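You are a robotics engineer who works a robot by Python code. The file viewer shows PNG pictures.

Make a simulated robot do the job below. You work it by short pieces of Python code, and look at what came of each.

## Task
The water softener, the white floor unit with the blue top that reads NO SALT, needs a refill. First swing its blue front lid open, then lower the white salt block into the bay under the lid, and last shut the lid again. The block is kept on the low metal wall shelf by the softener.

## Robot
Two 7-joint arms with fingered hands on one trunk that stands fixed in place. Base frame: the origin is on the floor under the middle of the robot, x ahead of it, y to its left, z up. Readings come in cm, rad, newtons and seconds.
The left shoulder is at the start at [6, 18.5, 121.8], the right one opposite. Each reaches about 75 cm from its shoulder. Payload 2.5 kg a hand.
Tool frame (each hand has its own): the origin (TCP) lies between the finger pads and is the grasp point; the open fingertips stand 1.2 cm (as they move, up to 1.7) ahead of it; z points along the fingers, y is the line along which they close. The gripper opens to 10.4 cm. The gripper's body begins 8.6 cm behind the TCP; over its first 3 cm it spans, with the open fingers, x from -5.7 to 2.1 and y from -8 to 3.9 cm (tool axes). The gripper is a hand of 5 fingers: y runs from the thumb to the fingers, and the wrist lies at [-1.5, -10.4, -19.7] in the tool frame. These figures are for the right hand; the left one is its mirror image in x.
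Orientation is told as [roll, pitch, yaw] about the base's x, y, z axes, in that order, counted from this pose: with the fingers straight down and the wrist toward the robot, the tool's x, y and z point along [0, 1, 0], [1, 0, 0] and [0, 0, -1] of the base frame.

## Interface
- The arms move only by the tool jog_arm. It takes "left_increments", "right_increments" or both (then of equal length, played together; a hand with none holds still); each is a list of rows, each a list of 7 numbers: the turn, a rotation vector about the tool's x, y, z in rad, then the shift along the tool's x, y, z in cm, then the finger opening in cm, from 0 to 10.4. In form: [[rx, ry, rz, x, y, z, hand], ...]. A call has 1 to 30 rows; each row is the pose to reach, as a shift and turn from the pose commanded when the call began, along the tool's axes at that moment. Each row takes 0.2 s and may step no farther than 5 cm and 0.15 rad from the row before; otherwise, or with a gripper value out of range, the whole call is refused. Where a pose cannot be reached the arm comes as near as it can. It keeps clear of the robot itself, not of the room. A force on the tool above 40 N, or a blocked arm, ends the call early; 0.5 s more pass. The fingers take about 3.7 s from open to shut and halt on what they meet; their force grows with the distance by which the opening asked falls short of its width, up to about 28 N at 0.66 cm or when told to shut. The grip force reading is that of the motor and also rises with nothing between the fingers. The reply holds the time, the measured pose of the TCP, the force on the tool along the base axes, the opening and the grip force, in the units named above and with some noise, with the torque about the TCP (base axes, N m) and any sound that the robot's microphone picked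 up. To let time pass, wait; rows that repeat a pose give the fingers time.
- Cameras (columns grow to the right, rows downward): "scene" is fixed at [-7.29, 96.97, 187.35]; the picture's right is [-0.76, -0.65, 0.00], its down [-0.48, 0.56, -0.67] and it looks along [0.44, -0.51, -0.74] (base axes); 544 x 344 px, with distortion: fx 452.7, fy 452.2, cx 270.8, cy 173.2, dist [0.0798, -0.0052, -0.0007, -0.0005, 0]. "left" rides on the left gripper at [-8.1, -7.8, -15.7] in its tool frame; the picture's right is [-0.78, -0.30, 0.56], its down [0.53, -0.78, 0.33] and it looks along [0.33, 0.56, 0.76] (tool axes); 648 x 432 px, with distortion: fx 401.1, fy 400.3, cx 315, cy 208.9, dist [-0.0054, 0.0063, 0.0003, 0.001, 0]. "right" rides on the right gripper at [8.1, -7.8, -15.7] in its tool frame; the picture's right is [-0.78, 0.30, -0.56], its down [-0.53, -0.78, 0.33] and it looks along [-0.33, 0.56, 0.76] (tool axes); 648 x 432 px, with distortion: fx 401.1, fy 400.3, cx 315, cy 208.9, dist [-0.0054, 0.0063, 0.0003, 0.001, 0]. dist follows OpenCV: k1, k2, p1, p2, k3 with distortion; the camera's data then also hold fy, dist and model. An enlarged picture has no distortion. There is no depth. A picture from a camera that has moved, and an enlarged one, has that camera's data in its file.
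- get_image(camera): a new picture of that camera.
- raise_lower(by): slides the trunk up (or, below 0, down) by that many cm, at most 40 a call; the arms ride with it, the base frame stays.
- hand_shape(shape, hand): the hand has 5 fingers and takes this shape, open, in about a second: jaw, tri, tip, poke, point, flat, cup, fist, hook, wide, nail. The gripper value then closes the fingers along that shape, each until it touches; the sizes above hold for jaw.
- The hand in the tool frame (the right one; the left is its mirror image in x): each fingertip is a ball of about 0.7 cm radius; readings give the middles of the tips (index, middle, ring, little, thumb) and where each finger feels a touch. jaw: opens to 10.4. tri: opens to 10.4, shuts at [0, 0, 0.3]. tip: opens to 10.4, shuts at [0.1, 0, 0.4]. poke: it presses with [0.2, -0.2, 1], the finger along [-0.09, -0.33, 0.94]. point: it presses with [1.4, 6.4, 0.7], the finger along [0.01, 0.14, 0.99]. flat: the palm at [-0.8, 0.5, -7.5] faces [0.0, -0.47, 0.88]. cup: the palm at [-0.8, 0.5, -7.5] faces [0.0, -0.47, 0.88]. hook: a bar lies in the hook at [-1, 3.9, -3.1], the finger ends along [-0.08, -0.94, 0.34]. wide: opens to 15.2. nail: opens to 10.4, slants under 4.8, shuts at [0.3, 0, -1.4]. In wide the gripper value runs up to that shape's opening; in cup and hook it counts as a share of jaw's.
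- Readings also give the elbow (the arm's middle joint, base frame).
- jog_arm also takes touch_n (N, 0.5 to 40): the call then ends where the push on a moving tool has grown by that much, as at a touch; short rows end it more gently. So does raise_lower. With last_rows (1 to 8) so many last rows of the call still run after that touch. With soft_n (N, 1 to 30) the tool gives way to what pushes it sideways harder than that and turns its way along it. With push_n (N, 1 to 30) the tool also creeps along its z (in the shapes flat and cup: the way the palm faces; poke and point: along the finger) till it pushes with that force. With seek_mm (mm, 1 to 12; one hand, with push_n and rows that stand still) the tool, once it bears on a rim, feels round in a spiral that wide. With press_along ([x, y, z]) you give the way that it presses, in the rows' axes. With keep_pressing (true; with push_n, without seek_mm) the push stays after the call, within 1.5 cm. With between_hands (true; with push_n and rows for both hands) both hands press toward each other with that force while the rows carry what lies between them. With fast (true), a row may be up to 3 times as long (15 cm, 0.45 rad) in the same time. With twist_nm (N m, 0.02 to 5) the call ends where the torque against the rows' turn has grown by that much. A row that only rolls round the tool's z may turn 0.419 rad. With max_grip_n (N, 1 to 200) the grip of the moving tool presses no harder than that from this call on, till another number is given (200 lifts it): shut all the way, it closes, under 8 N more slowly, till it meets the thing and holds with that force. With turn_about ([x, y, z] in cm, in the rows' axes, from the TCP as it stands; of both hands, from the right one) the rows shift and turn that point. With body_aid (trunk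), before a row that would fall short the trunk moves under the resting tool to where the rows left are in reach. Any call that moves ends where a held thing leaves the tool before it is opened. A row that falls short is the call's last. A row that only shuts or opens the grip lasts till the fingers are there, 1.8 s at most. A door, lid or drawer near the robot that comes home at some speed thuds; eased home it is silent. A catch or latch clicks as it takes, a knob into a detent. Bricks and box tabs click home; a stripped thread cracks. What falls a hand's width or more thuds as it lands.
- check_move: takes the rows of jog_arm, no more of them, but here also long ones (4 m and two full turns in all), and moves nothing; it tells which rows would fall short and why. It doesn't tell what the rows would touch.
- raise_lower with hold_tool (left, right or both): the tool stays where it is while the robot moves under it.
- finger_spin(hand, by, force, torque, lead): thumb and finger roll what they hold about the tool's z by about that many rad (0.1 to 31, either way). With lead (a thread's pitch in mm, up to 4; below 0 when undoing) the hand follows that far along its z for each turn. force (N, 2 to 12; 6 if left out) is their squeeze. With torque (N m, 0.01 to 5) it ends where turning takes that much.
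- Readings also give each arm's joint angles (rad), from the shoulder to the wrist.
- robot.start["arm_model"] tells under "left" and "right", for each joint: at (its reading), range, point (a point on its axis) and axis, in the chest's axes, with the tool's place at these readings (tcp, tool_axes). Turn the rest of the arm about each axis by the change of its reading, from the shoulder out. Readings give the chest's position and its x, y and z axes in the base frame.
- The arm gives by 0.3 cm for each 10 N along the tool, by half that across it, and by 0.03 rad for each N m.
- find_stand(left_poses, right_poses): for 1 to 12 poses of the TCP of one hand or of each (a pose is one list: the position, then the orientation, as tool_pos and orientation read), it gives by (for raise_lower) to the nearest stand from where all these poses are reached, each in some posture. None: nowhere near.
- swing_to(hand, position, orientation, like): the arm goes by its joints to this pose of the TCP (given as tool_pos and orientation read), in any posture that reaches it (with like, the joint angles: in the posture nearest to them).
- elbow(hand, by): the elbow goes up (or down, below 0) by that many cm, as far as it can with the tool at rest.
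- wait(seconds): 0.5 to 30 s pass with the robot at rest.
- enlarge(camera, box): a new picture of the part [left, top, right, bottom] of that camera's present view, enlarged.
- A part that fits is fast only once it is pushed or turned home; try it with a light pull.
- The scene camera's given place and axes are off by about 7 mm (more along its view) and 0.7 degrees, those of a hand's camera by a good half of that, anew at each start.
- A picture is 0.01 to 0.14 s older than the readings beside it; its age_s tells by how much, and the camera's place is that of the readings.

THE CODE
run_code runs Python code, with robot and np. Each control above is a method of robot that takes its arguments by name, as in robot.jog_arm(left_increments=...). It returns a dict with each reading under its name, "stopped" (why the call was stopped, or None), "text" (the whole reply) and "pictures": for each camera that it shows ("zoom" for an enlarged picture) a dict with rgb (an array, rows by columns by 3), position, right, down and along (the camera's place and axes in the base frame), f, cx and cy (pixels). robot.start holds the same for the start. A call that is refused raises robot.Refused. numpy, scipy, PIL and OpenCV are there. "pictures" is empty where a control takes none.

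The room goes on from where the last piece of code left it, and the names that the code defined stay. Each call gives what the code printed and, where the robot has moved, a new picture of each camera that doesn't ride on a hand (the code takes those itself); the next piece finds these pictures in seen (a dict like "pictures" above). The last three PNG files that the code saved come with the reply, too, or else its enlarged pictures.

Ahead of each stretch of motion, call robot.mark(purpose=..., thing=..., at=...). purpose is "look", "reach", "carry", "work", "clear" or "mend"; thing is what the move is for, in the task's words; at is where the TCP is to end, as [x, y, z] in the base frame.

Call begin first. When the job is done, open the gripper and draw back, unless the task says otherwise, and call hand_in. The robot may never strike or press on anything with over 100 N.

Request:
begin()

```text
The code runs in /workdir/runs/start0.
time_s: 0.0
left_tool_pos: [28.7, 31.72, 115.0]
left_orientation: [0.002, 0.0, 0.0]
left_ft_force: [0.1, -0.6, -1.0]
left_moment: [0.02, -0.01, 0.02]
left_width: 10.35
left_gripper_force: 0.1
left_shape: jaw
left_fingertips: [[-0.58, 5.78, 0.26], [1.13, 5.91, 0.45], [2.81, 6.05, -0.02], [4.26, 5.68, -1.89], [-0.02, -5.89, 0.23]]
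left_joint angles: [1.051, 2.18, -0.583, 2.398, 1.901, -1.108, 0.452]
left_elbow: [-5.86, 41.17, 130.32]
right_tool_pos: [40.37, 4.55, 112.93]
right_orientation: [-0.001, 0.002, -0.001]
right_ft_force: [-0.7, -0.1, 1.8]
right_moment: [0.02, -0.02, 0.0]
right_width: 10.38
right_gripper_force: 0.1
right_shape: jaw
right_fingertips: [[0.52, 5.81, 0.33], [-1.06, 5.85, 0.37], [-2.76, 5.89, -0.05], [-4.32, 5.69, -1.87], [-0.07, -5.92, 0.22]]
right_joint angles: [1.922, 0.225, -1.491, 1.904, -1.841, 1.676, -1.487]
right_elbow: [31.4, -22.77, 130.98]
trunk travel left (down, up): [-77.3, 7.7]
chest position: [0.24, 0.12, 121.72]
chest axes: [[1.0, -0.0004, -0.0023], [0.0004, 1.0, -0.0018], [0.0023, 0.0018, 1.0]]
at 0 s; pictures: scene
```

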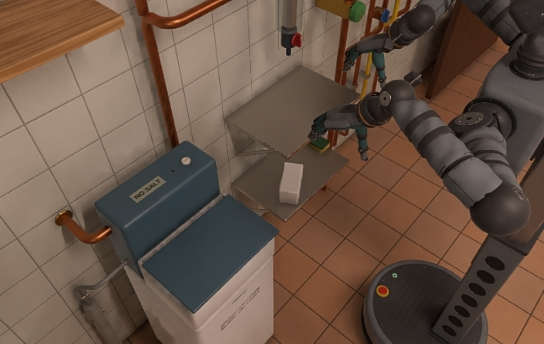

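```python
from PIL import Image
import json
print(robot.start.keys())
print(robot.start['arm_model'])
def save(p,name,scale=1):
    im=Image.fromarray(np.asarray(p['rgb']).astype(np.uint8))
    if scale!=1: im=im.resize((int(im.width*scale),int(im.height*scale)),Image.LANCZOS)
    im.save(name)
S0=robot.start['pictures']['scene']
print({k:v for k,v in S0.items() if k!='rgb'})
save(S0,'s0.png',2.5)
L0=robot.get_image(camera='left')['pictures']['left']
R0=robot.get_image(camera='right')['pictures']['right']
save(L0,'l0.png',1.5);save(R0,'r0.png',1.5)
print({k:v for k,v in L0.items() if k!='rgb'})
print({k:v for k,v in R0.items() if k!='rgb'})
```

```text
dict_keys(['stopped', 'text', 'time_s', 'left_tool_pos', 'left_orientation', 'left_ft_force', 'left_moment', 'left_width', 'left_gripper_force', 'left_shape', 'left_fingertips', 'left_joint angles', 'left_elbow', 'right_tool_pos', 'right_orientation', 'right_ft_force', 'right_moment', 'right_width', 'right_gripper_force', 'right_shape', 'right_fingertips', 'right_joint angles', 'right_elbow', 'trunk travel left (down, up)', 'chest position', 'chest axes', 'pictures', 'arm_model'])
{'left': {'at': [1.05034, 2.17974, -0.58259, 2.39808, 1.90136, -1.10794, 0.45239], 'range': [[-1.15192, 2.96706], [-0.40143, 2.56563], [-2.56563, 2.56563], [0.03491, 2.51327], [-2.86234, 2.86234], [-2.00713, 2.00713], [-3.00197, 3.00197]], 'point': [[5.72, 12.27, 0.03], [5.72, 18.29, 0.04], [1.69, 24.93, 2.35], [-6.09, 41.05, 8.73], [1.86, 39.43, 10.92], [17.66, 32.65, 13.19], [20.99, 32.66, 8.81]], 'axis': [[0.0, -1.0, -0.0018], [0.4952, -0.0015, 0.8688], [0.4969, -0.8198, -0.2847], [0.3227, 0.4791, -0.8163], [-0.9111, 0.391, -0.1306], [-0.3475, -0.8988, -0.2672], [-0.6053, -0.0027, 0.796]], 'slides': [False, False, False, False, False, False,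 False], 'tcp': [28.19, 31.21, -6.49], 'tool_axes': [[-0.0005, 1.0, 0.003], [1.0, 0.0005, 0.0044], [0.0044, 0.003, -1.0]]}, 'right': {'at': [1.92143, 0.22602, -1.48981, 1.90415, -1.84045, 1.67499, -1.48685], 'range': [[-1.15192, 2.96706], [-0.40143, 2.56563], [-2.56563, 2.56563], [0.03491, 2.51327], [-2.86234, 2.86234], [-2.00713, 2.00713], [-3.00197, 3.00197]], 'point': [[5.72, -12.69, -0.01], [5.72, -18.71, -0.02], [13.12, -20.53, 2.7], [30.77, -22.84, 9.37], [31.58, -14.54, 10.41], [29.36, 2.65, 11.03], [32.69, 2.66, 6.65]], 'axis': [[0.0, -1.0, -0.0018], [0.3458, 0.0017, -0.9383], [0.9145, -0.2246, 0.3366], [-0.3616, -0.0805, 0.9288], [-0.1276, 0.9912, 0.0362], [-0.7938, -0.0802, -0.6029], [0.6047, 0.002, -0.7964]], 'slides': [False, False, False, False, False, False, False], 'tcp': [39.88, 4.21, -8.65], 'tool_axes': [[0.0018, 1.0, 0.0039], [1.0, -0.0018, 0.0036], [0.0036, 0.0039, -1.0]]}}
{'position': array([ -7.29,  96.97, 187.35]), 'right': array([-0.7572, -0.6531,  0.    ]), 'down': array([-0.4846,  0.5618, -0.6705]), 'along': array([ 0.4379, -0.5077, -0.7419]), 'f': 452.7, 'cx': 270.8, 'cy': 173.2, 'fy': 452.2, 'dist': array([ 0.0798, -0.0052, -0.0007, -0.0005,  0.    ]), 'model': 'radial', 'age_s': 0.047}
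{'position': array([ 20.95,  23.52, 130.65]), 'right': array([-0.2972, -0.7758, -0.5566]), 'down': array([-0.7762,  0.5359, -0.3324]), 'along': array([ 0.5562,  0.3332, -0.7614]), 'f': 401.1, 'cx': 315.0, 'cy': 208.9, 'fy': 400.3, 'dist': array([-0.0054,  0.0063,  0.0003,  0.001 ,  0.    ]), 'model': 'radial', 'age_s': 0.048}
{'position': array([ 32.72,  12.71, 128.69]), 'right': array([ 0.2956, -0.7761,  0.5571]), 'down': array([-0.7778, -0.5341, -0.3313]), 'along': array([ 0.5547, -0.3355, -0.7614]), 'f': 401.1, 'cx': 315.0, 'cy': 208.9, 'fy': 400.3, 'dist': array([-0.0054,  0.0063,  0.0003,  0.001 ,  0.    ]), 'model': 'radial', 'age_s': 0.047}
at 0 s; pictures: s0.png, l0.png, r0.png
```

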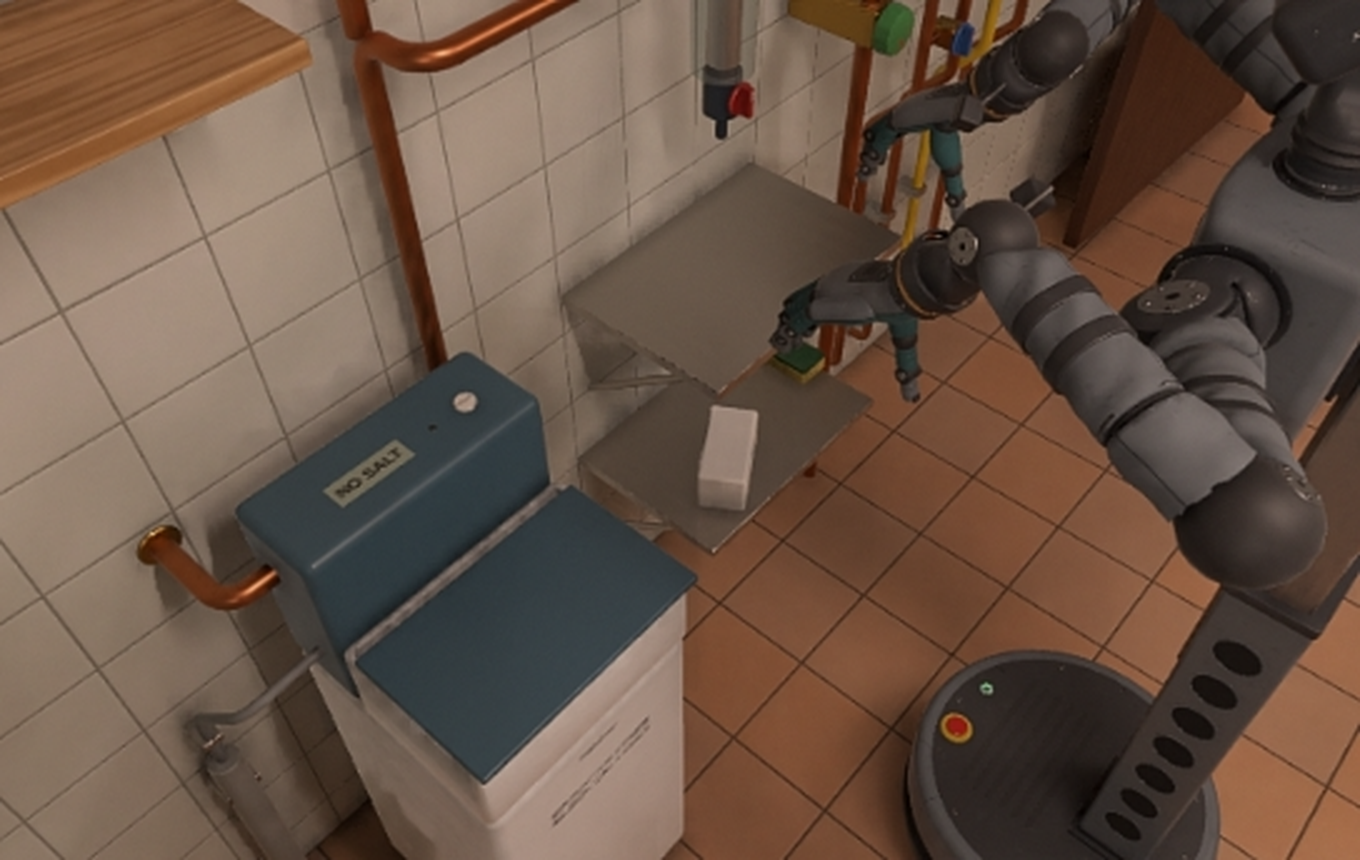

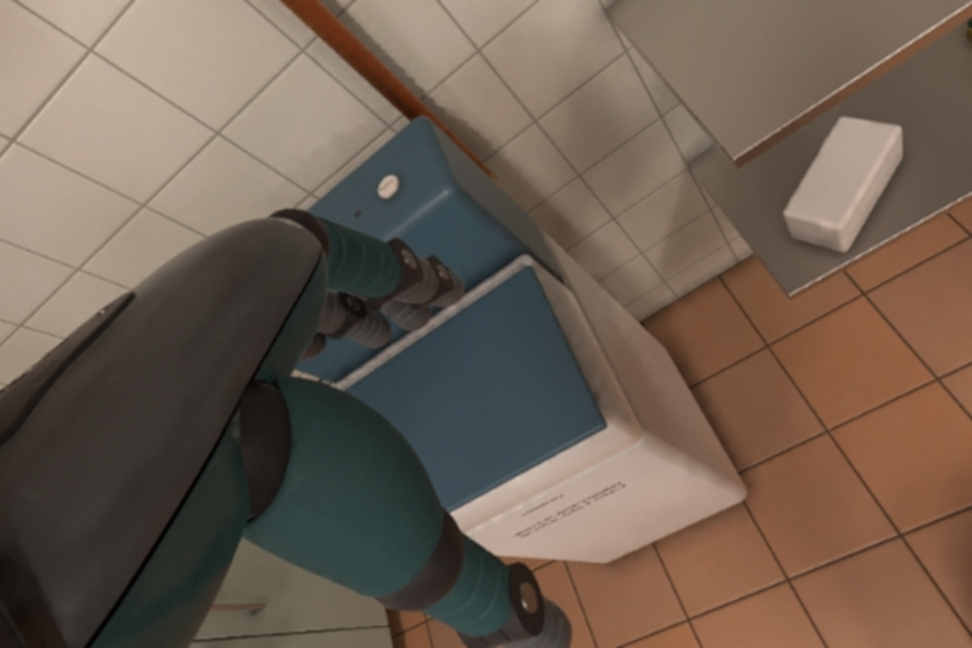

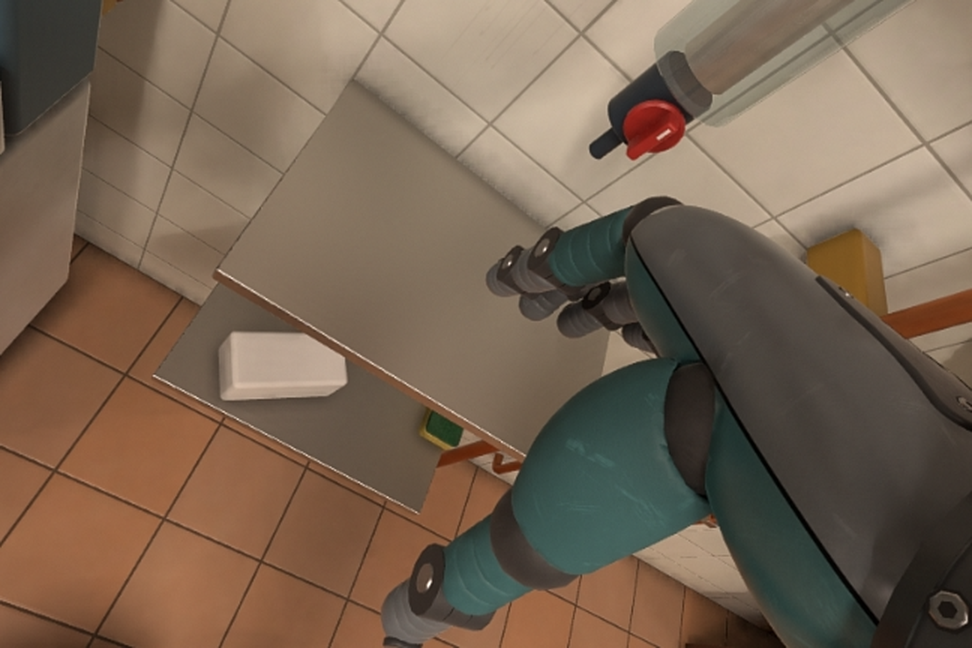

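```python
def zoom(cam,box,name):
    p=robot.enlarge(camera=cam,box=box)['pictures']['zoom']
    save(p,name); print(name,p['rgb'].shape,{k:v for k,v in p.items() if k!='rgb'})
    return p
Zs1=zoom('scene',[80,130,300,330],'zs1.png')
Zl1=zoom('left',[190,60,510,390],'zl1.png')
Zs2=zoom('scene',[215,50,365,230],'zs2.png')
```

```text
zs1.png (346, 544, 3) {'position': array([ -7.29,  96.97, 187.35]), 'right': array([-0.7572, -0.6531,  0.    ]), 'down': array([-0.4846,  0.5618, -0.6705]), 'along': array([ 0.4379, -0.5077, -0.7419]), 'f': 787.3, 'cx': 409.9, 'cy': 74.9, 'age_s': 0.047}
zl1.png (436, 648, 3) {'position': array([ 20.95,  23.52, 130.65]), 'right': array([-0.2972, -0.7758, -0.5566]), 'down': array([-0.7762,  0.5359, -0.3324]), 'along': array([ 0.5562,  0.3332, -0.7614]), 'f': 528.5, 'cx': 278.0, 'cy': 196.9, 'age_s': 0.048}
zs2.png (346, 544, 3) {'position': array([ -7.29,  96.97, 187.35]), 'right': array([-0.7572, -0.6531,  0.    ]), 'down': array([-0.4846,  0.5618, -0.6705]), 'along': array([ 0.4379, -0.5077, -0.7419]), 'f': 872.2, 'cx': 235.1, 'cy': 236.1, 'age_s': 0.047}
at 0 s; pictures: zs1.png, zl1.png, zs2.png
```

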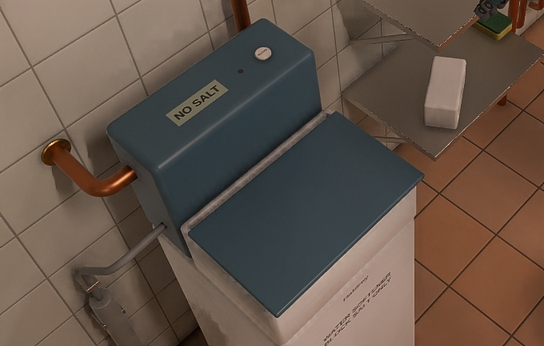

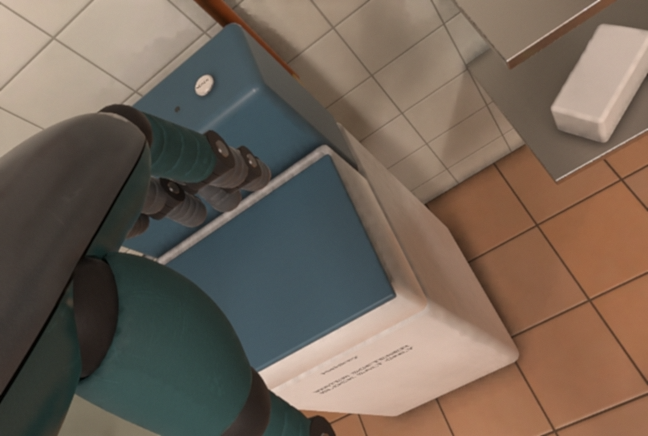

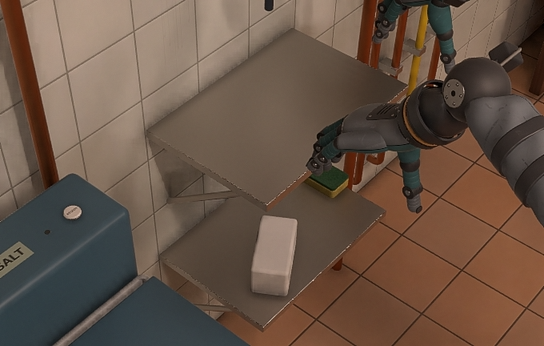

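```python
def zoom(cam,box,name,scale=2):
    p=robot.enlarge(camera=cam,box=box)['pictures']['zoom']
    save(p,name,scale); print(name,p['rgb'].shape,{k:v for k,v in p.items() if k in('f','cx','cy')})
    return p
Za=zoom('scene',[205,185,300,260],'za.png')
Zb=zoom('scene',[115,245,235,335],'zb.png')
Zc=zoom('left',[310,150,470,310],'zc.png')
```

```text
za.png (346, 544, 3) {'f': 2091.3, 'cx': 356.2, 'cy': -54.7}
zb.png (346, 544, 3) {'f': 1751.4, 'cx': 638.4, 'cy': -275.1}
zc.png (436, 648, 3) {'f': 1091.7, 'cx': 120.0, 'cy': 160.5}
at 0 s; pictures: za.png, zb.png, zc.png
```

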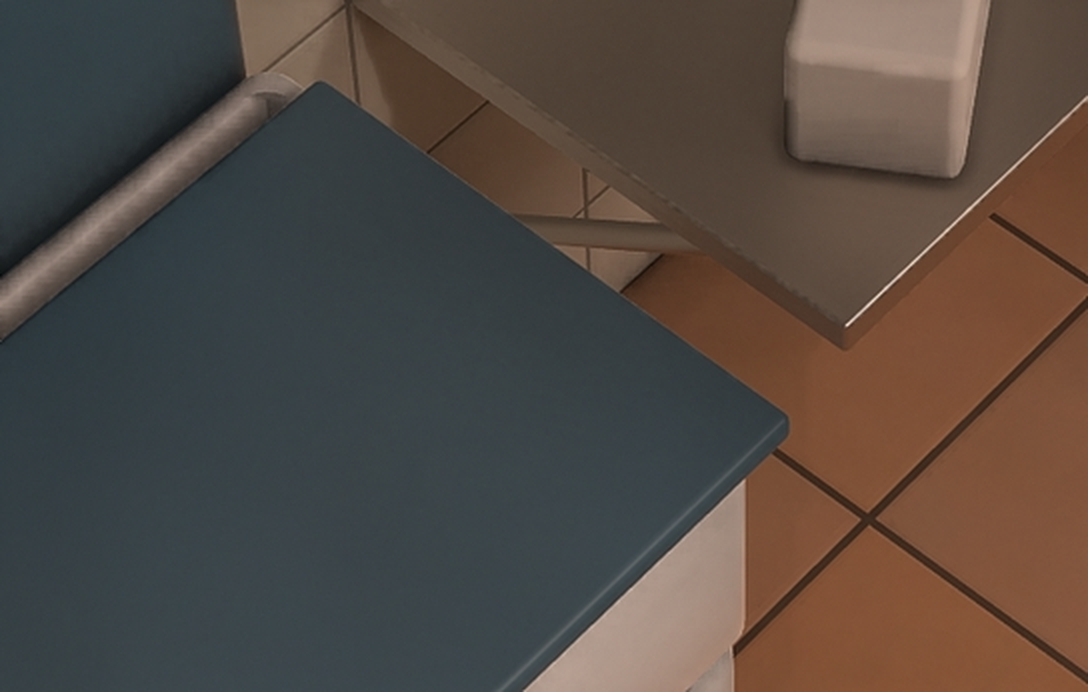

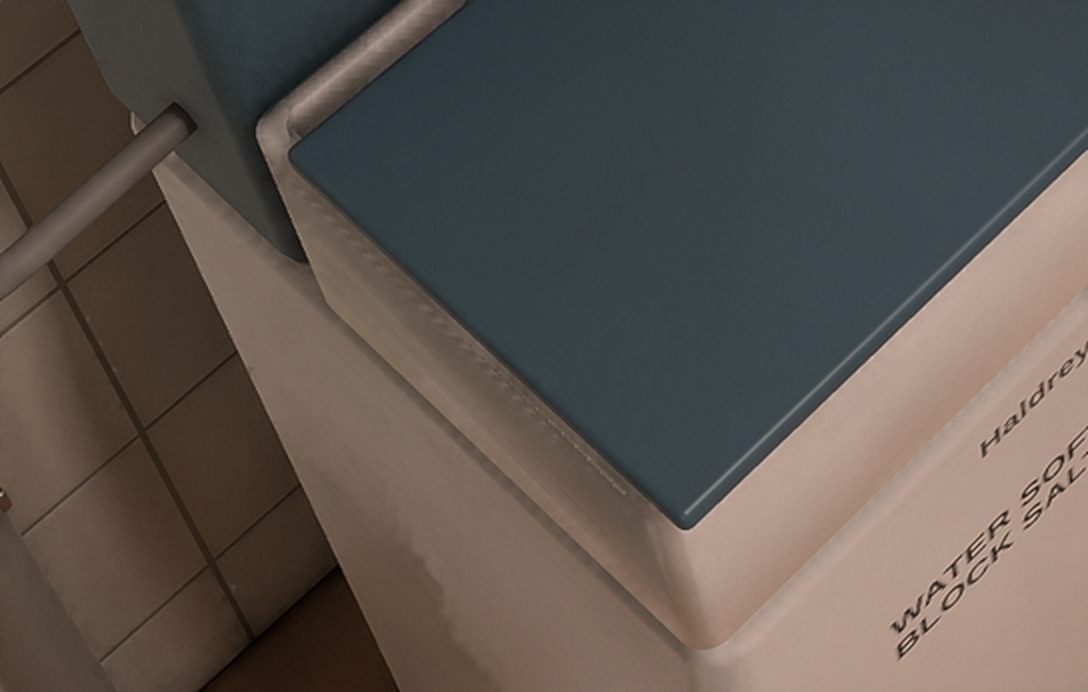

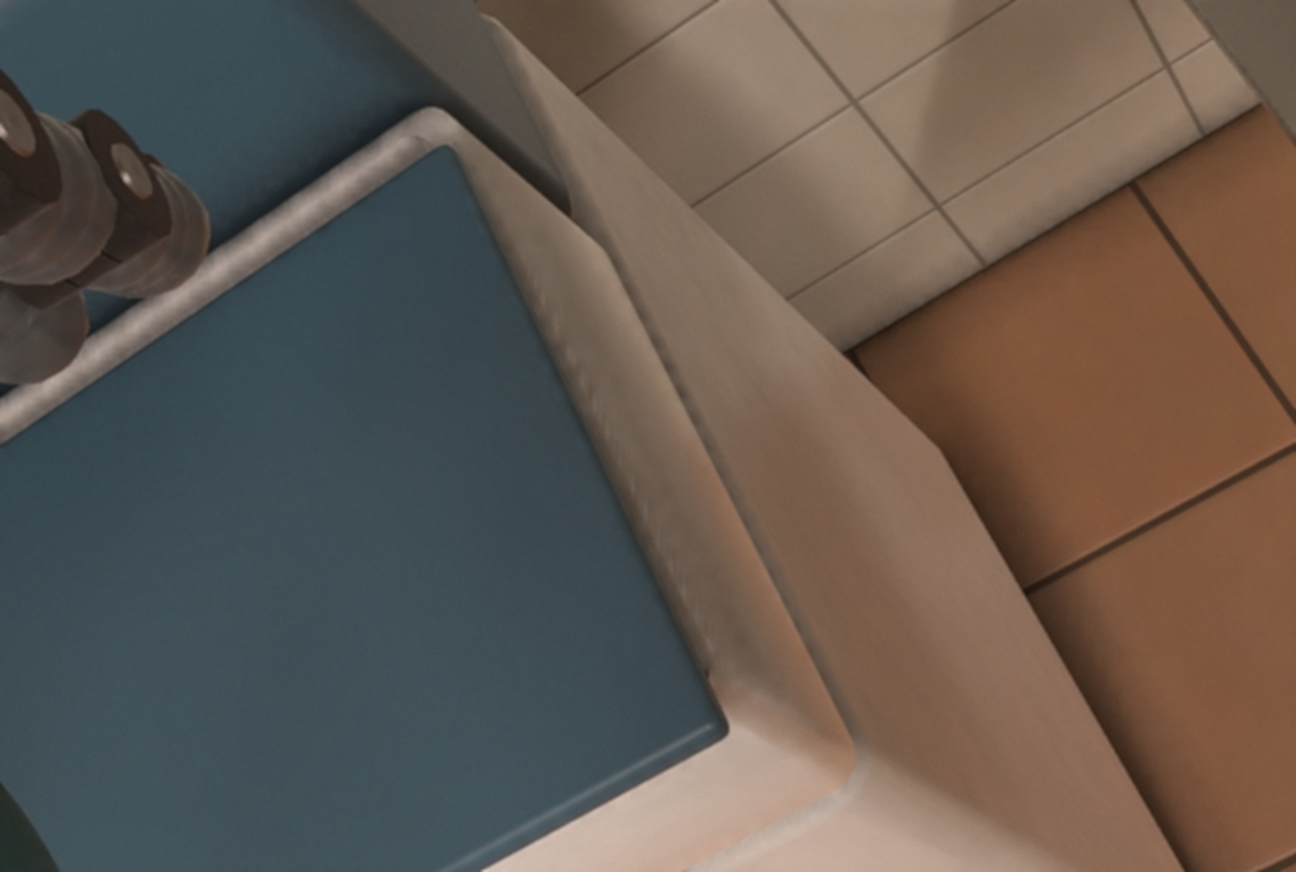

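```python
import cv2
np.set_printoptions(precision=2,suppress=True,linewidth=150)
def ray(p,u,v,s=1):
    u=(u+0.5)/s-0.5; v=(v+0.5)/s-0.5
    fx=p['f']; fy=p.get('fy',fx)
    if 'dist' in p:
        K=np.array([[fx,0,p['cx']],[0,fy,p['cy']],[0,0,1]])
        x,y=cv2.undistortPoints(np.array([[[u,v]]],float),K,np.array(p['dist']))[0,0]
    else: x=(u-p['cx'])/fx; y=(v-p['cy'])/fy
    d=np.array(p['along'])+x*np.array(p['right'])+y*np.array(p['down'])
    return np.array(p['position'],float),d/np.linalg.norm(d)
def tri(*rs):
    A=np.zeros((3,3));b=np.zeros(3)
    for o,d in rs:
        M=np.eye(3)-np.outer(d,d);A+=M;b+=M@o
    X=np.linalg.solve(A,b)
    return X,np.array([np.linalg.norm(np.cross(X-o,d)) for o,d in rs])
def onp(r,val,ax=2):
    o,d=r; return o+d*(val-o[ax])/d[ax]
def proj(p,X,s=1):
    v=np.array(X,float)-p['position']; z=v@p['along']; x=v@p['right']/z; y=v@p['down']/z
    if 'dist' in p:
        k1,k2,p1,p2,k3=p['dist']; r2=x*x+y*y; q=1+k1*r2+k2*r2*r2
        x,y=x*q+2*p1*x*y+p2*(r2+2*x*x),y*q+p1*(r2+2*y*y)+2*p2*x*y
    return np.array([(p['f']*x+p['cx']+.5)*s-.5,(p.get('fy',p['f'])*y+p['cy']+.5)*s-.5])
print('lid FR',tri(ray(Za,787,418,2),ray(Zc,722,724,2)))
print('lid BR',tri(ray(Za,320,82,2),ray(Zc,445,147,2)))
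print('button',tri(ray(S0,465,401,2.5),ray(L0,388,186,1.5)))
print('lower shelf FL',tri(ray(Za,846,327,2),ray(L0,790,294,1.5),ray(R0,153,376,1.5)))
print('upper shelf FL',tri(ray(Zs2,266,205),ray(L0,734,160,1.5),ray(R0,217,270,1.5)))
print('upper shelf BL',tri(ray(Zs2,146,131),ray(R0,353,80,1.5)))
print('lower shelf FR',tri(ray(Zs2,385,210),ray(R0,419,513,1.5)))
Zd=zoom('scene',[262,150,322,215],'zd.png')
Ze=zoom('left',[505,65,615,180],'ze.png')
Zf=zoom('right',[130,200,245,285],'zf.png')
```

```text
lid FR (array([40.33, 37.94, 78.54]), array([0.21, 0.21]))
lid BR (array([60.67, 37.95, 78.57]), array([0.52, 0.52]))
button (array([70.28, 44.38, 91.93]), array([0.68, 0.68]))
lower shelf FL (array([56.32, 15.01, 45.19]), array([0.3 , 1.01, 0.8 ]))
upper shelf FL (array([56.62, 14.88, 79.67]), array([0.45, 1.07, 0.65]))
upper shelf BL (array([85.61, 14.47, 79.86]), array([0.29, 0.29]))
lower shelf FR (array([ 56.14, -26.97,  46.66]), array([0.63, 0.63]))
zd.png (346, 544, 3) {'f': 2405.0, 'cx': 159.3, 'cy': 123.4}
ze.png (436, 648, 3) {'f': 1516.9, 'cx': -601.8, 'cy': 545.7}
zf.png (436, 648, 3) {'f': 2051.1, 'cx': 977.0, 'cy': 45.6}
at 0 s; pictures: zd.png, ze.png, zf.png
```

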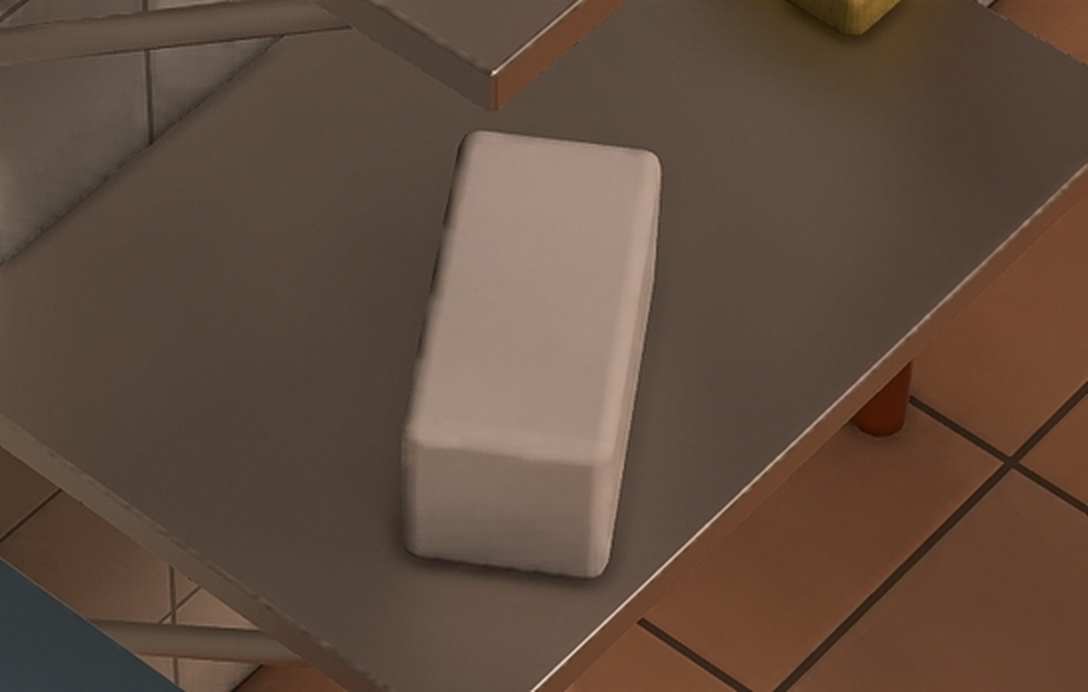

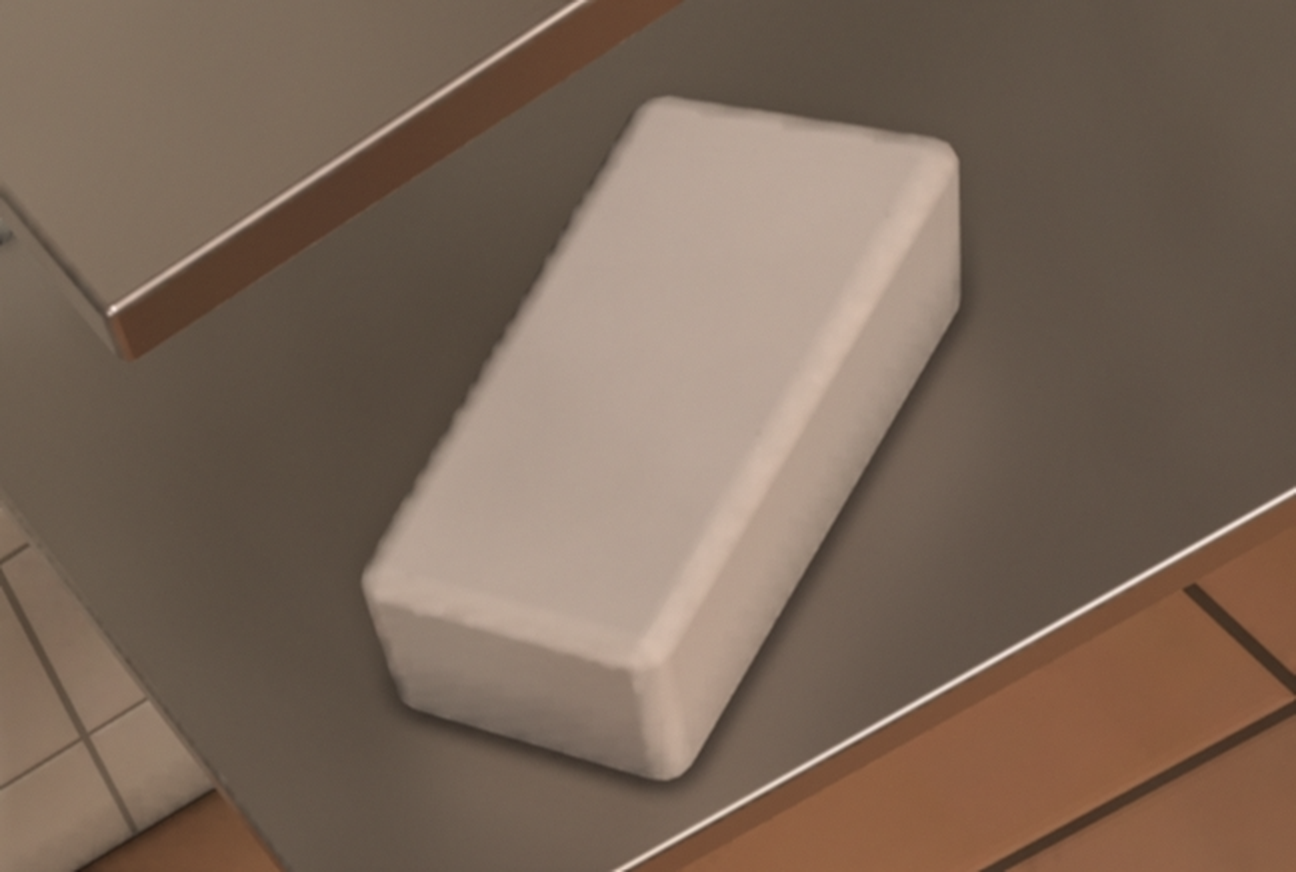

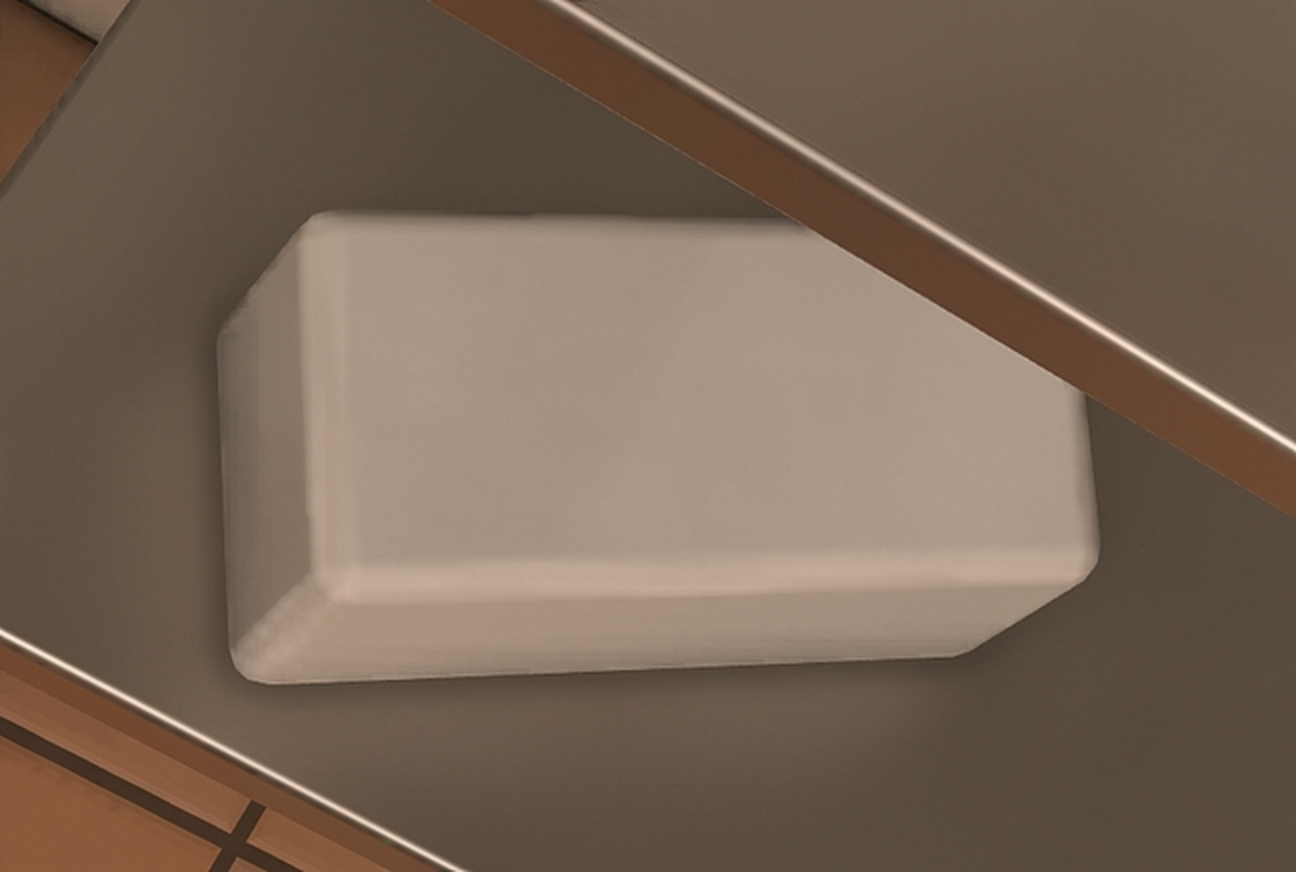

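```python
from scipy.optimize import least_squares
from scipy.spatial.transform import Rotation as Rot, Slerp
print('A',tri(ray(Zd,403,436,2),ray(Ze,361,582,2),ray(Zf,312,210,2)))
print('B',tri(ray(Zd,612,455,2),ray(Ze,650,662,2),ray(Zf,330,592,2)))
print('C',tri(ray(Zd,659,150,2),ray(Ze,955,142,2),ray(Zf,1100,562,2)))
print('D',tri(ray(Zd,466,130,2),ray(Ze,650,94,2)))
print('Bb',tri(ray(Zd,604,579,2),ray(Ze,680,785,2),ray(Zf,236,685,2)))
# floor crossings
for n,r in [('Za',ray(Za,870,518,2)),('Zd',ray(Zd,1012,461,2)),('Zf',ray(Zf,236,845,2)),('R',ray(R0,126,373,1.5)),('R',ray(R0,163,517,1.5)),('R',ray(R0,57,470,1.5)),('L',ray(L0,768,346,1.5)),('L',ray(L0,829,430,1.5)),('L',ray(L0,864,294,1.5)),('L',ray(L0,938,379,1.5)),('L',ray(L0,902,534,1.5)),('S',ray(S0,800,663,2.5)),('S',ray(S0,865,595,2.5)),('S',ray(S0,720,601,2.5)),('S',ray(S0,783,536,2.5))]:
    print(n,onp(r,0))
```

```text
A (array([63.7 , 10.25, 52.68]), array([0.35, 1.16, 0.86]))
B (array([57.18,  6.55, 53.45]), array([0.41, 1.24, 0.99]))
C (array([64.59, -5.67, 54.37]), array([0.44, 1.36, 1.03]))
D (array([68.91, -0.39, 56.4 ]), array([0.69, 0.69]))
Bb (array([57.16,  6.48, 46.17]), array([0.39, 1.25, 1.  ]))
Za [67.62 -2.67 -0.  ]
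Zd [ 67.31 -43.07   0.  ]
Zf [67.83 -0.51  0.  ]
R [68.09 19.64  0.  ]
R [48.03 -0.15  0.  ]
R [48.04 19.29  0.  ]
L [66.72 21.23  0.  ]
L [46.97 21.03  0.  ]
L [66.59  1.38  0.  ]
L [46.75  1.42  0.  ]
L [27.07 21.18  0.  ]
S [47.9  -2.21  0.  ]
S [ 47.34 -22.87   0.  ]
S [68.03 -3.07 -0.  ]
S [ 68.3  -23.87   0.  ]
at 0 s; pictures: none, as the robot has not moved
```

```python
from scipy import ndimage as ndi
def projN(p,X):
    v=np.array(X,float)-p['position']; z=v@p['along']; x=v@p['right']/z; y=v@p['down']/z
    if 'dist' in p:
        k1,k2,p1,p2,k3=p['dist']; r2=x*x+y*y; q=1+k1*r2+k2*r2*r2
        x,y=x*q+2*p1*x*y+p2*(r2+2*x*x),y*q+p1*(r2+2*y*y)+2*p2*x*y
    return p['f']*x+p['cx'],p.get('fy',p['f'])*y+p['cy']
def cross_floor(p,x,y,h=6,st=0.1):
    g=np.arange(-h,h+1e-6,st); XX,YY=np.meshgrid(x+g,y+g,indexing='ij')
    u,v=projN(p,np.stack([XX,YY,0*XX],-1))
    H,W=p['rgb'].shape[:2]
    if u.min()<1 or v.min()<1 or u.max()>W-2 or v.max()>H-2: return None
    im=p['rgb'].astype(float)
    pt=np.stack([ndi.map_coordinates(im[...,c],[v,u],order=3) for c in range(3)],-1)
    sm=ndi.gaussian_filter(pt,(4,4,0))
    rat=sm[...,0]/(sm[...,2]+1)
    if rat.min()<1.6 or sm[...,0].std()>0.12*sm[...,0].mean(): return None
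    out=[]
    for ax in (1,0):
        pr=np.median(pt[...,0],axis=ax); d=ndi.gaussian_filter1d(pr,2)-ndi.gaussian_filter1d(pr,10)
        i=np.argmin(d[15:-15])+15
        if d[i]>-5: return None
        out.append(g[i]+st*0.5*(d[i-1]-d[i+1])/(d[i-1]-2*d[i]+d[i+1]))
    return proj(p,[x+out[0],y+out[1],0]),out
fl=[]
for nm,p,(ox,oy) in [('s',S0,(67.7,-2.7)),('l',L0,(66.7,1.3)),('r',R0,(68,-.3))]:
    for i in range(-4,1):
        for j in range(-7,4):
            c=cross_floor(p,ox+20*i,oy+20*j,h=4.5)
            if c: fl.append((nm,p,i,j,c[0])); print(nm,i,j,c[0],np.array(c[1]))
```

```text
s -3 -3 [460.48 231.95] [-0.77 -0.  ]
s -2 -3 [422.98 210.26] [-0.61 -0.23]
s -2 -2 [402.56 234.73] [-0.4   0.02]
s -2 1 [329.47 323.84] [0.15 0.67]
s -1 -4 [408.13 169.44] [-0.62 -0.74]
s -1 -3 [388.7  190.34] [-0.44 -0.46]
s -1 -2 [367.68 213.02] [-0.25 -0.17]
s -1 -1 [345.01 237.67] [-0.09  0.04]
s -1 0 [320.21 264.72] [0.09 0.25]
s -1 1 [292.91 294.59] [0.29 0.45]
s 0 -5 [395.52 134.38] [-0.6  -1.27]
s 0 -3 [357.13 171.99] [-0.28 -0.67]
s 0 -2 [335.76 193.06] [-0.14 -0.4 ]
s 0 -1 [312.61 215.9 ] [ 0.02 -0.16]
s 0 0 [287.4 240.8] [0.19 0.03]
l -2 1 [600.16 356.72] [0.27 0.2 ]
l -2 2 [525.12 386.56] [0.38 0.17]
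l -1 1 [551.3  287.19] [0.23 0.1 ]
l 0 0 [575.58 195.64] [-0.04  0.1 ]
l 0 1 [511.42 230.26] [ 0.13 -0.01]
r -1 -2 [231.25 399.32] [-0.07 -0.07]
r -1 -1 [173.51 373.97] [-0.12 -0.07]
r -1 0 [108.9 345.6] [-0.18 -0.09]
r -1 1 [ 35.95 313.63] [-0.24 -0.1 ]
at 0 s; pictures: none, as the robot has not moved
```

```python
Zg=zoom('scene',[295,70,425,170],'zg.png')
Zh=zoom('scene',[335,5,445,95],'zh.png')
Zi=zoom('scene',[85,130,230,290],'zi.png')
Rd=np.array([[0,1,0],[1,0,0],[0,0,-1.]]).T
def Rof(o): return Rot.from_euler('xyz',o).as_matrix()@Rd
def Oof(R): return Rot.from_matrix(R@Rd.T).as_euler('xyz')
from PIL import ImageDraw
st=robot.start
for h,p,n in (('left',Zg,'zg.png'),('right',Zh,'zh.png')):
    im=Image.open(n); d=ImageDraw.Draw(im)
    for t in st[h+'_fingertips']:
        X=np.array(st[h+'_tool_pos'])+Rof(st[h+'_orientation'])@t
        u,v=proj(p,X,2); r=0.7*p['f']*2/np.linalg.norm(X-p['position'])
        d.ellipse([u-r,v-r,u+r,v+r],outline='yellow'); print(h,X,u,v)
    im.save(n)
```

```text
zg.png (346, 544, 3) {'f': 1570.2, 'cx': -35.1, 'cy': 356.5}
zh.png (346, 544, 3) {'f': 1757.7, 'cx': -185.1, 'cy': 645.2}
zi.png (346, 544, 3) {'f': 981.1, 'cx': 514.5, 'cy': 93.4}
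left [ 34.48  31.14 114.74] 268.3339109784968 459.5218920988979
left [ 34.61  32.85 114.55] 234.11786009517203 488.5151329533933
left [ 34.75  34.53 115.03] 201.06724425762962 502.9274563189883
left [ 34.38  35.98 116.9 ] 186.6063008986036 490.01589256076653
left [ 22.81  31.7  114.77] 552.1961951055006 632.2987482061114
right [ 46.18   5.06 112.59] 177.36119560249034 523.188768185226
right [ 46.22   3.48 112.55] 201.58789888987604 503.847888462999
right [ 46.26   1.78 112.97] 228.95105230994938 472.57177438478664
right [ 46.06   0.23 114.79] 264.50969617393804 412.6863798657363
right [ 34.45   4.49 112.72] 469.70174053451314 645.3382155289945
at 0 s; pictures: zi.png, zg.png, zh.png
```

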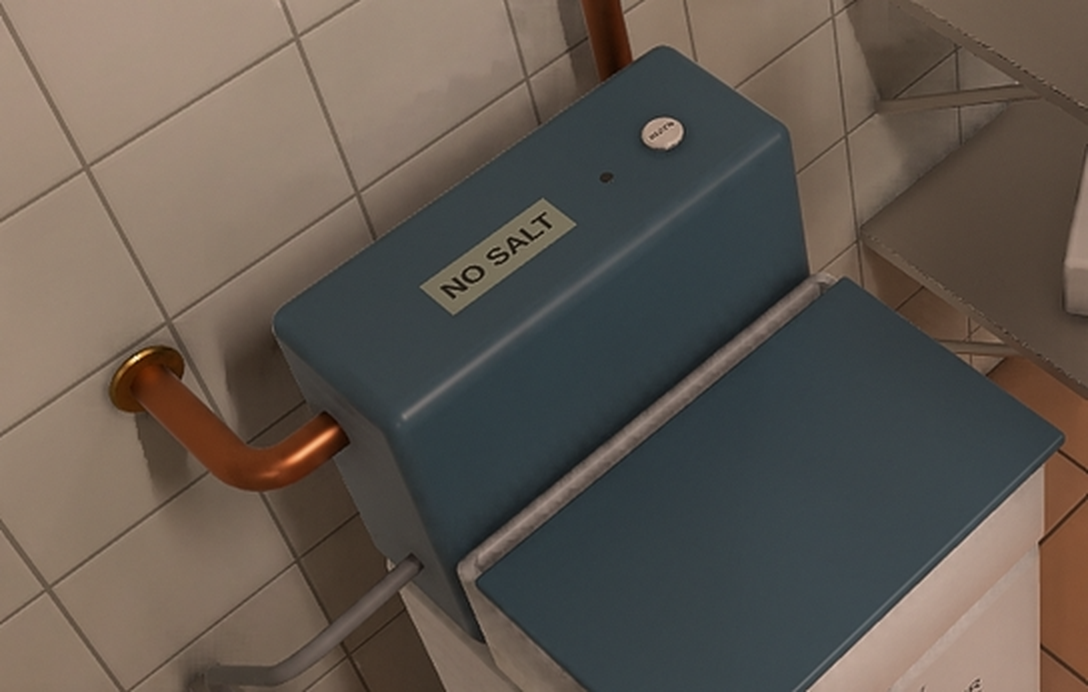

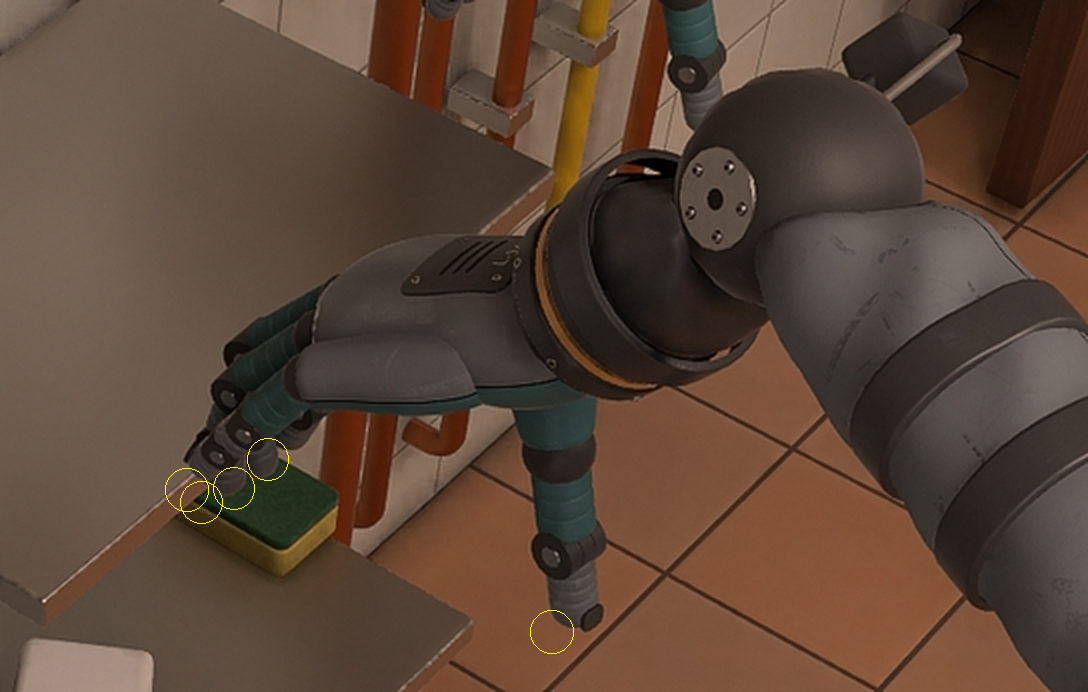

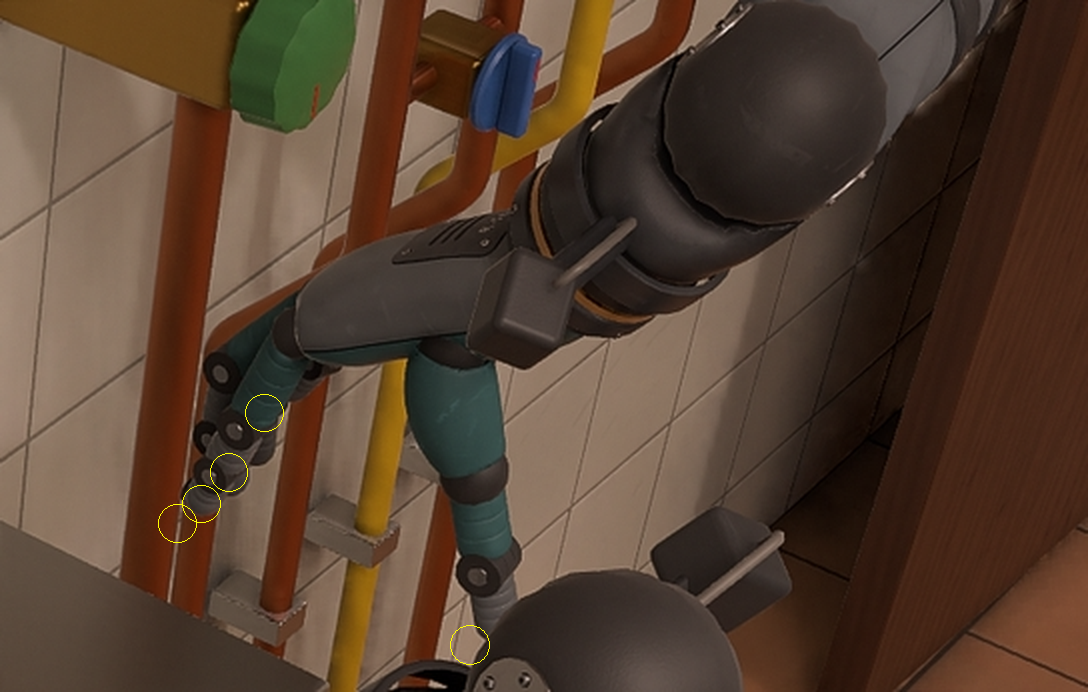

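```python
def corr(p,c):
    q=dict(p); Rc=np.stack([p['right'],p['down'],p['along']],1)
    q['position']=p['position']+Rc@c[:3]
    R2=Rc@Rot.from_rotvec(c[3:]).as_matrix()
    q['right'],q['down'],q['along']=R2.T
    return q
obs={ 'lidFR':[('s',Za,787,418,2),('l',Zc,722,724,2)],
'lidBR':[('s',Za,320,82,2),('l',Zc,445,146,2)],
'button':[('s',Zi,662,131,2),('l',L0,388,186,1.5)],
'led':[('s',Zi,606,177,2),('l',Zl1,177.5,108.5,1)],
'lsFL':[('s',Za,846,327,2),('l',L0,790,294,1.5),('r',R0,153,376,1.5)],
'usFL':[('s',Zd,494,73,2),('l',Ze,113,311,2),('r',R0,217,270,1.5)],
'usBL':[('s',Zs2,146,131,1),('r',R0,353,80,1.5)],
'lsFR':[('s',Zg,472,619,2),('r',R0,419,513,1.5)],
'A':[('s',Zd,403,436,2),('l',Ze,361,582,2),('r',Zf,312,210,2)],
'B':[('s',Zd,612,455,2),('l',Ze,650,662,2),('r',Zf,330,592,2)],
'C':[('s',Zd,659,150,2),('l',Ze,955,142,2),('r',Zf,1100,562,2)],
'D':[('s',Zd,466,130,2),('l',Ze,650,94,2)],
'Bb':[('s',Zd,604,579,2),('l',Ze,680,785,2),('r',Zf,236,685,2)]}
known=[(Zg,574,608,[22.81,31.7,114.77]),(Zh,493,620,[34.45,4.49,112.72]),(Zh,201,499,[46.18,5.06,112.59])]
names=list(obs)
def res(x):
    C={'s':x[0:6],'l':x[6:12],'r':x[12:18]}; ox,oy,an,pit=x[18:22]; P=x[22:].reshape(-1,3)
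    r=[C['s'][:3]/[.5,.5,.8],C['s'][3:]/.009,C['l'][:3]/.25,C['l'][3:]/.005,C['r'][:3]/.25,C['r'][3:]/.005,[(pit-20)/.2]]
    for nm,p,i,j,uv in fl:
        X=[ox+pit*(i*np.cos(an)-j*np.sin(an)),oy+pit*(i*np.sin(an)+j*np.cos(an)),0]
        r.append((proj(corr(p,C[nm]),X)-uv)/.2)
    for k,n in enumerate(names):
        for nm,p,u,v,s in obs[n]:
            r.append((proj(corr(p,C[nm]),P[k],s)-[u,v])/(p['f']*s)*430/.5)
    for p,u,v,X in known: r.append((proj(corr(p,C['s']),X,2)-[u,v])/5)
    return np.concatenate(r)
x0=np.r_[np.zeros(18),67.5,0,0,20,np.concatenate([tri(*[ray(p,u,v,s) for _,p,u,v,s in obs[n]])[0] for n in names])]
so=least_squares(res,x0,loss='soft_l1'); x=so.x
CC={'s':x[0:6],'l':x[6:12],'r':x[12:18]}
print(so.cost,len(so.fun)); 
for k in CC: print(k,CC[k][:3],np.degrees(CC[k][3:]))
print(x[18:22],np.degrees(x[20]))
PT=dict(zip(names,x[22:].reshape(-1,3)))
for n in names: print(n,PT[n])
def rs(p,u,v,s=1): return ray(corr(p,CC['s']),u,v,s)
def rl(p,u,v,s=1): return ray(corr(p,CC['l']),u,v,s)
def rr(p,u,v,s=1): return ray(corr(p,CC['r']),u,v,s)
zt=(PT['lidFR'][2]+PT['lidBR'][2])/2
print('lidFL',onp(rs(Zb,685,519,2),zt),'lidBL',onp(rs(Zb,289,151,2),zt))
```

```text
11.207303778524382 137
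s [ 0.08  0.04 -0.03] [-0.4  -0.41 -0.09]
l [ 0.06 -0.37 -0.17] [ 0.39  0.27 -0.41]
r [-0.18  0.23 -0.18] [-0.07  0.14  0.42]
[67.76 -0.27 -0.   20.  ] -0.2699757837326769
lidFR [41.65 37.88 75.78]
lidBR [62.7  37.9  75.94]
button [71.99 44.64 90.31]
led [72.17 49.61 89.8 ]
lsFL [57.83 14.51 41.78]
usFL [57.95 14.48 77.69]
usBL [87.73 14.39 77.42]
lsFR [ 57.77 -29.08  41.71]
A [65.76  9.45 48.98]
B [59.11  5.57 49.47]
C [67.36 -7.67 49.42]
D [73.71 -3.81 49.26]
Bb [59.03  5.49 41.99]
lidFL [41.75 71.6  75.86] lidBL [63.01 71.48 75.86]
at 0 s; pictures: none, as the robot has not moved
```

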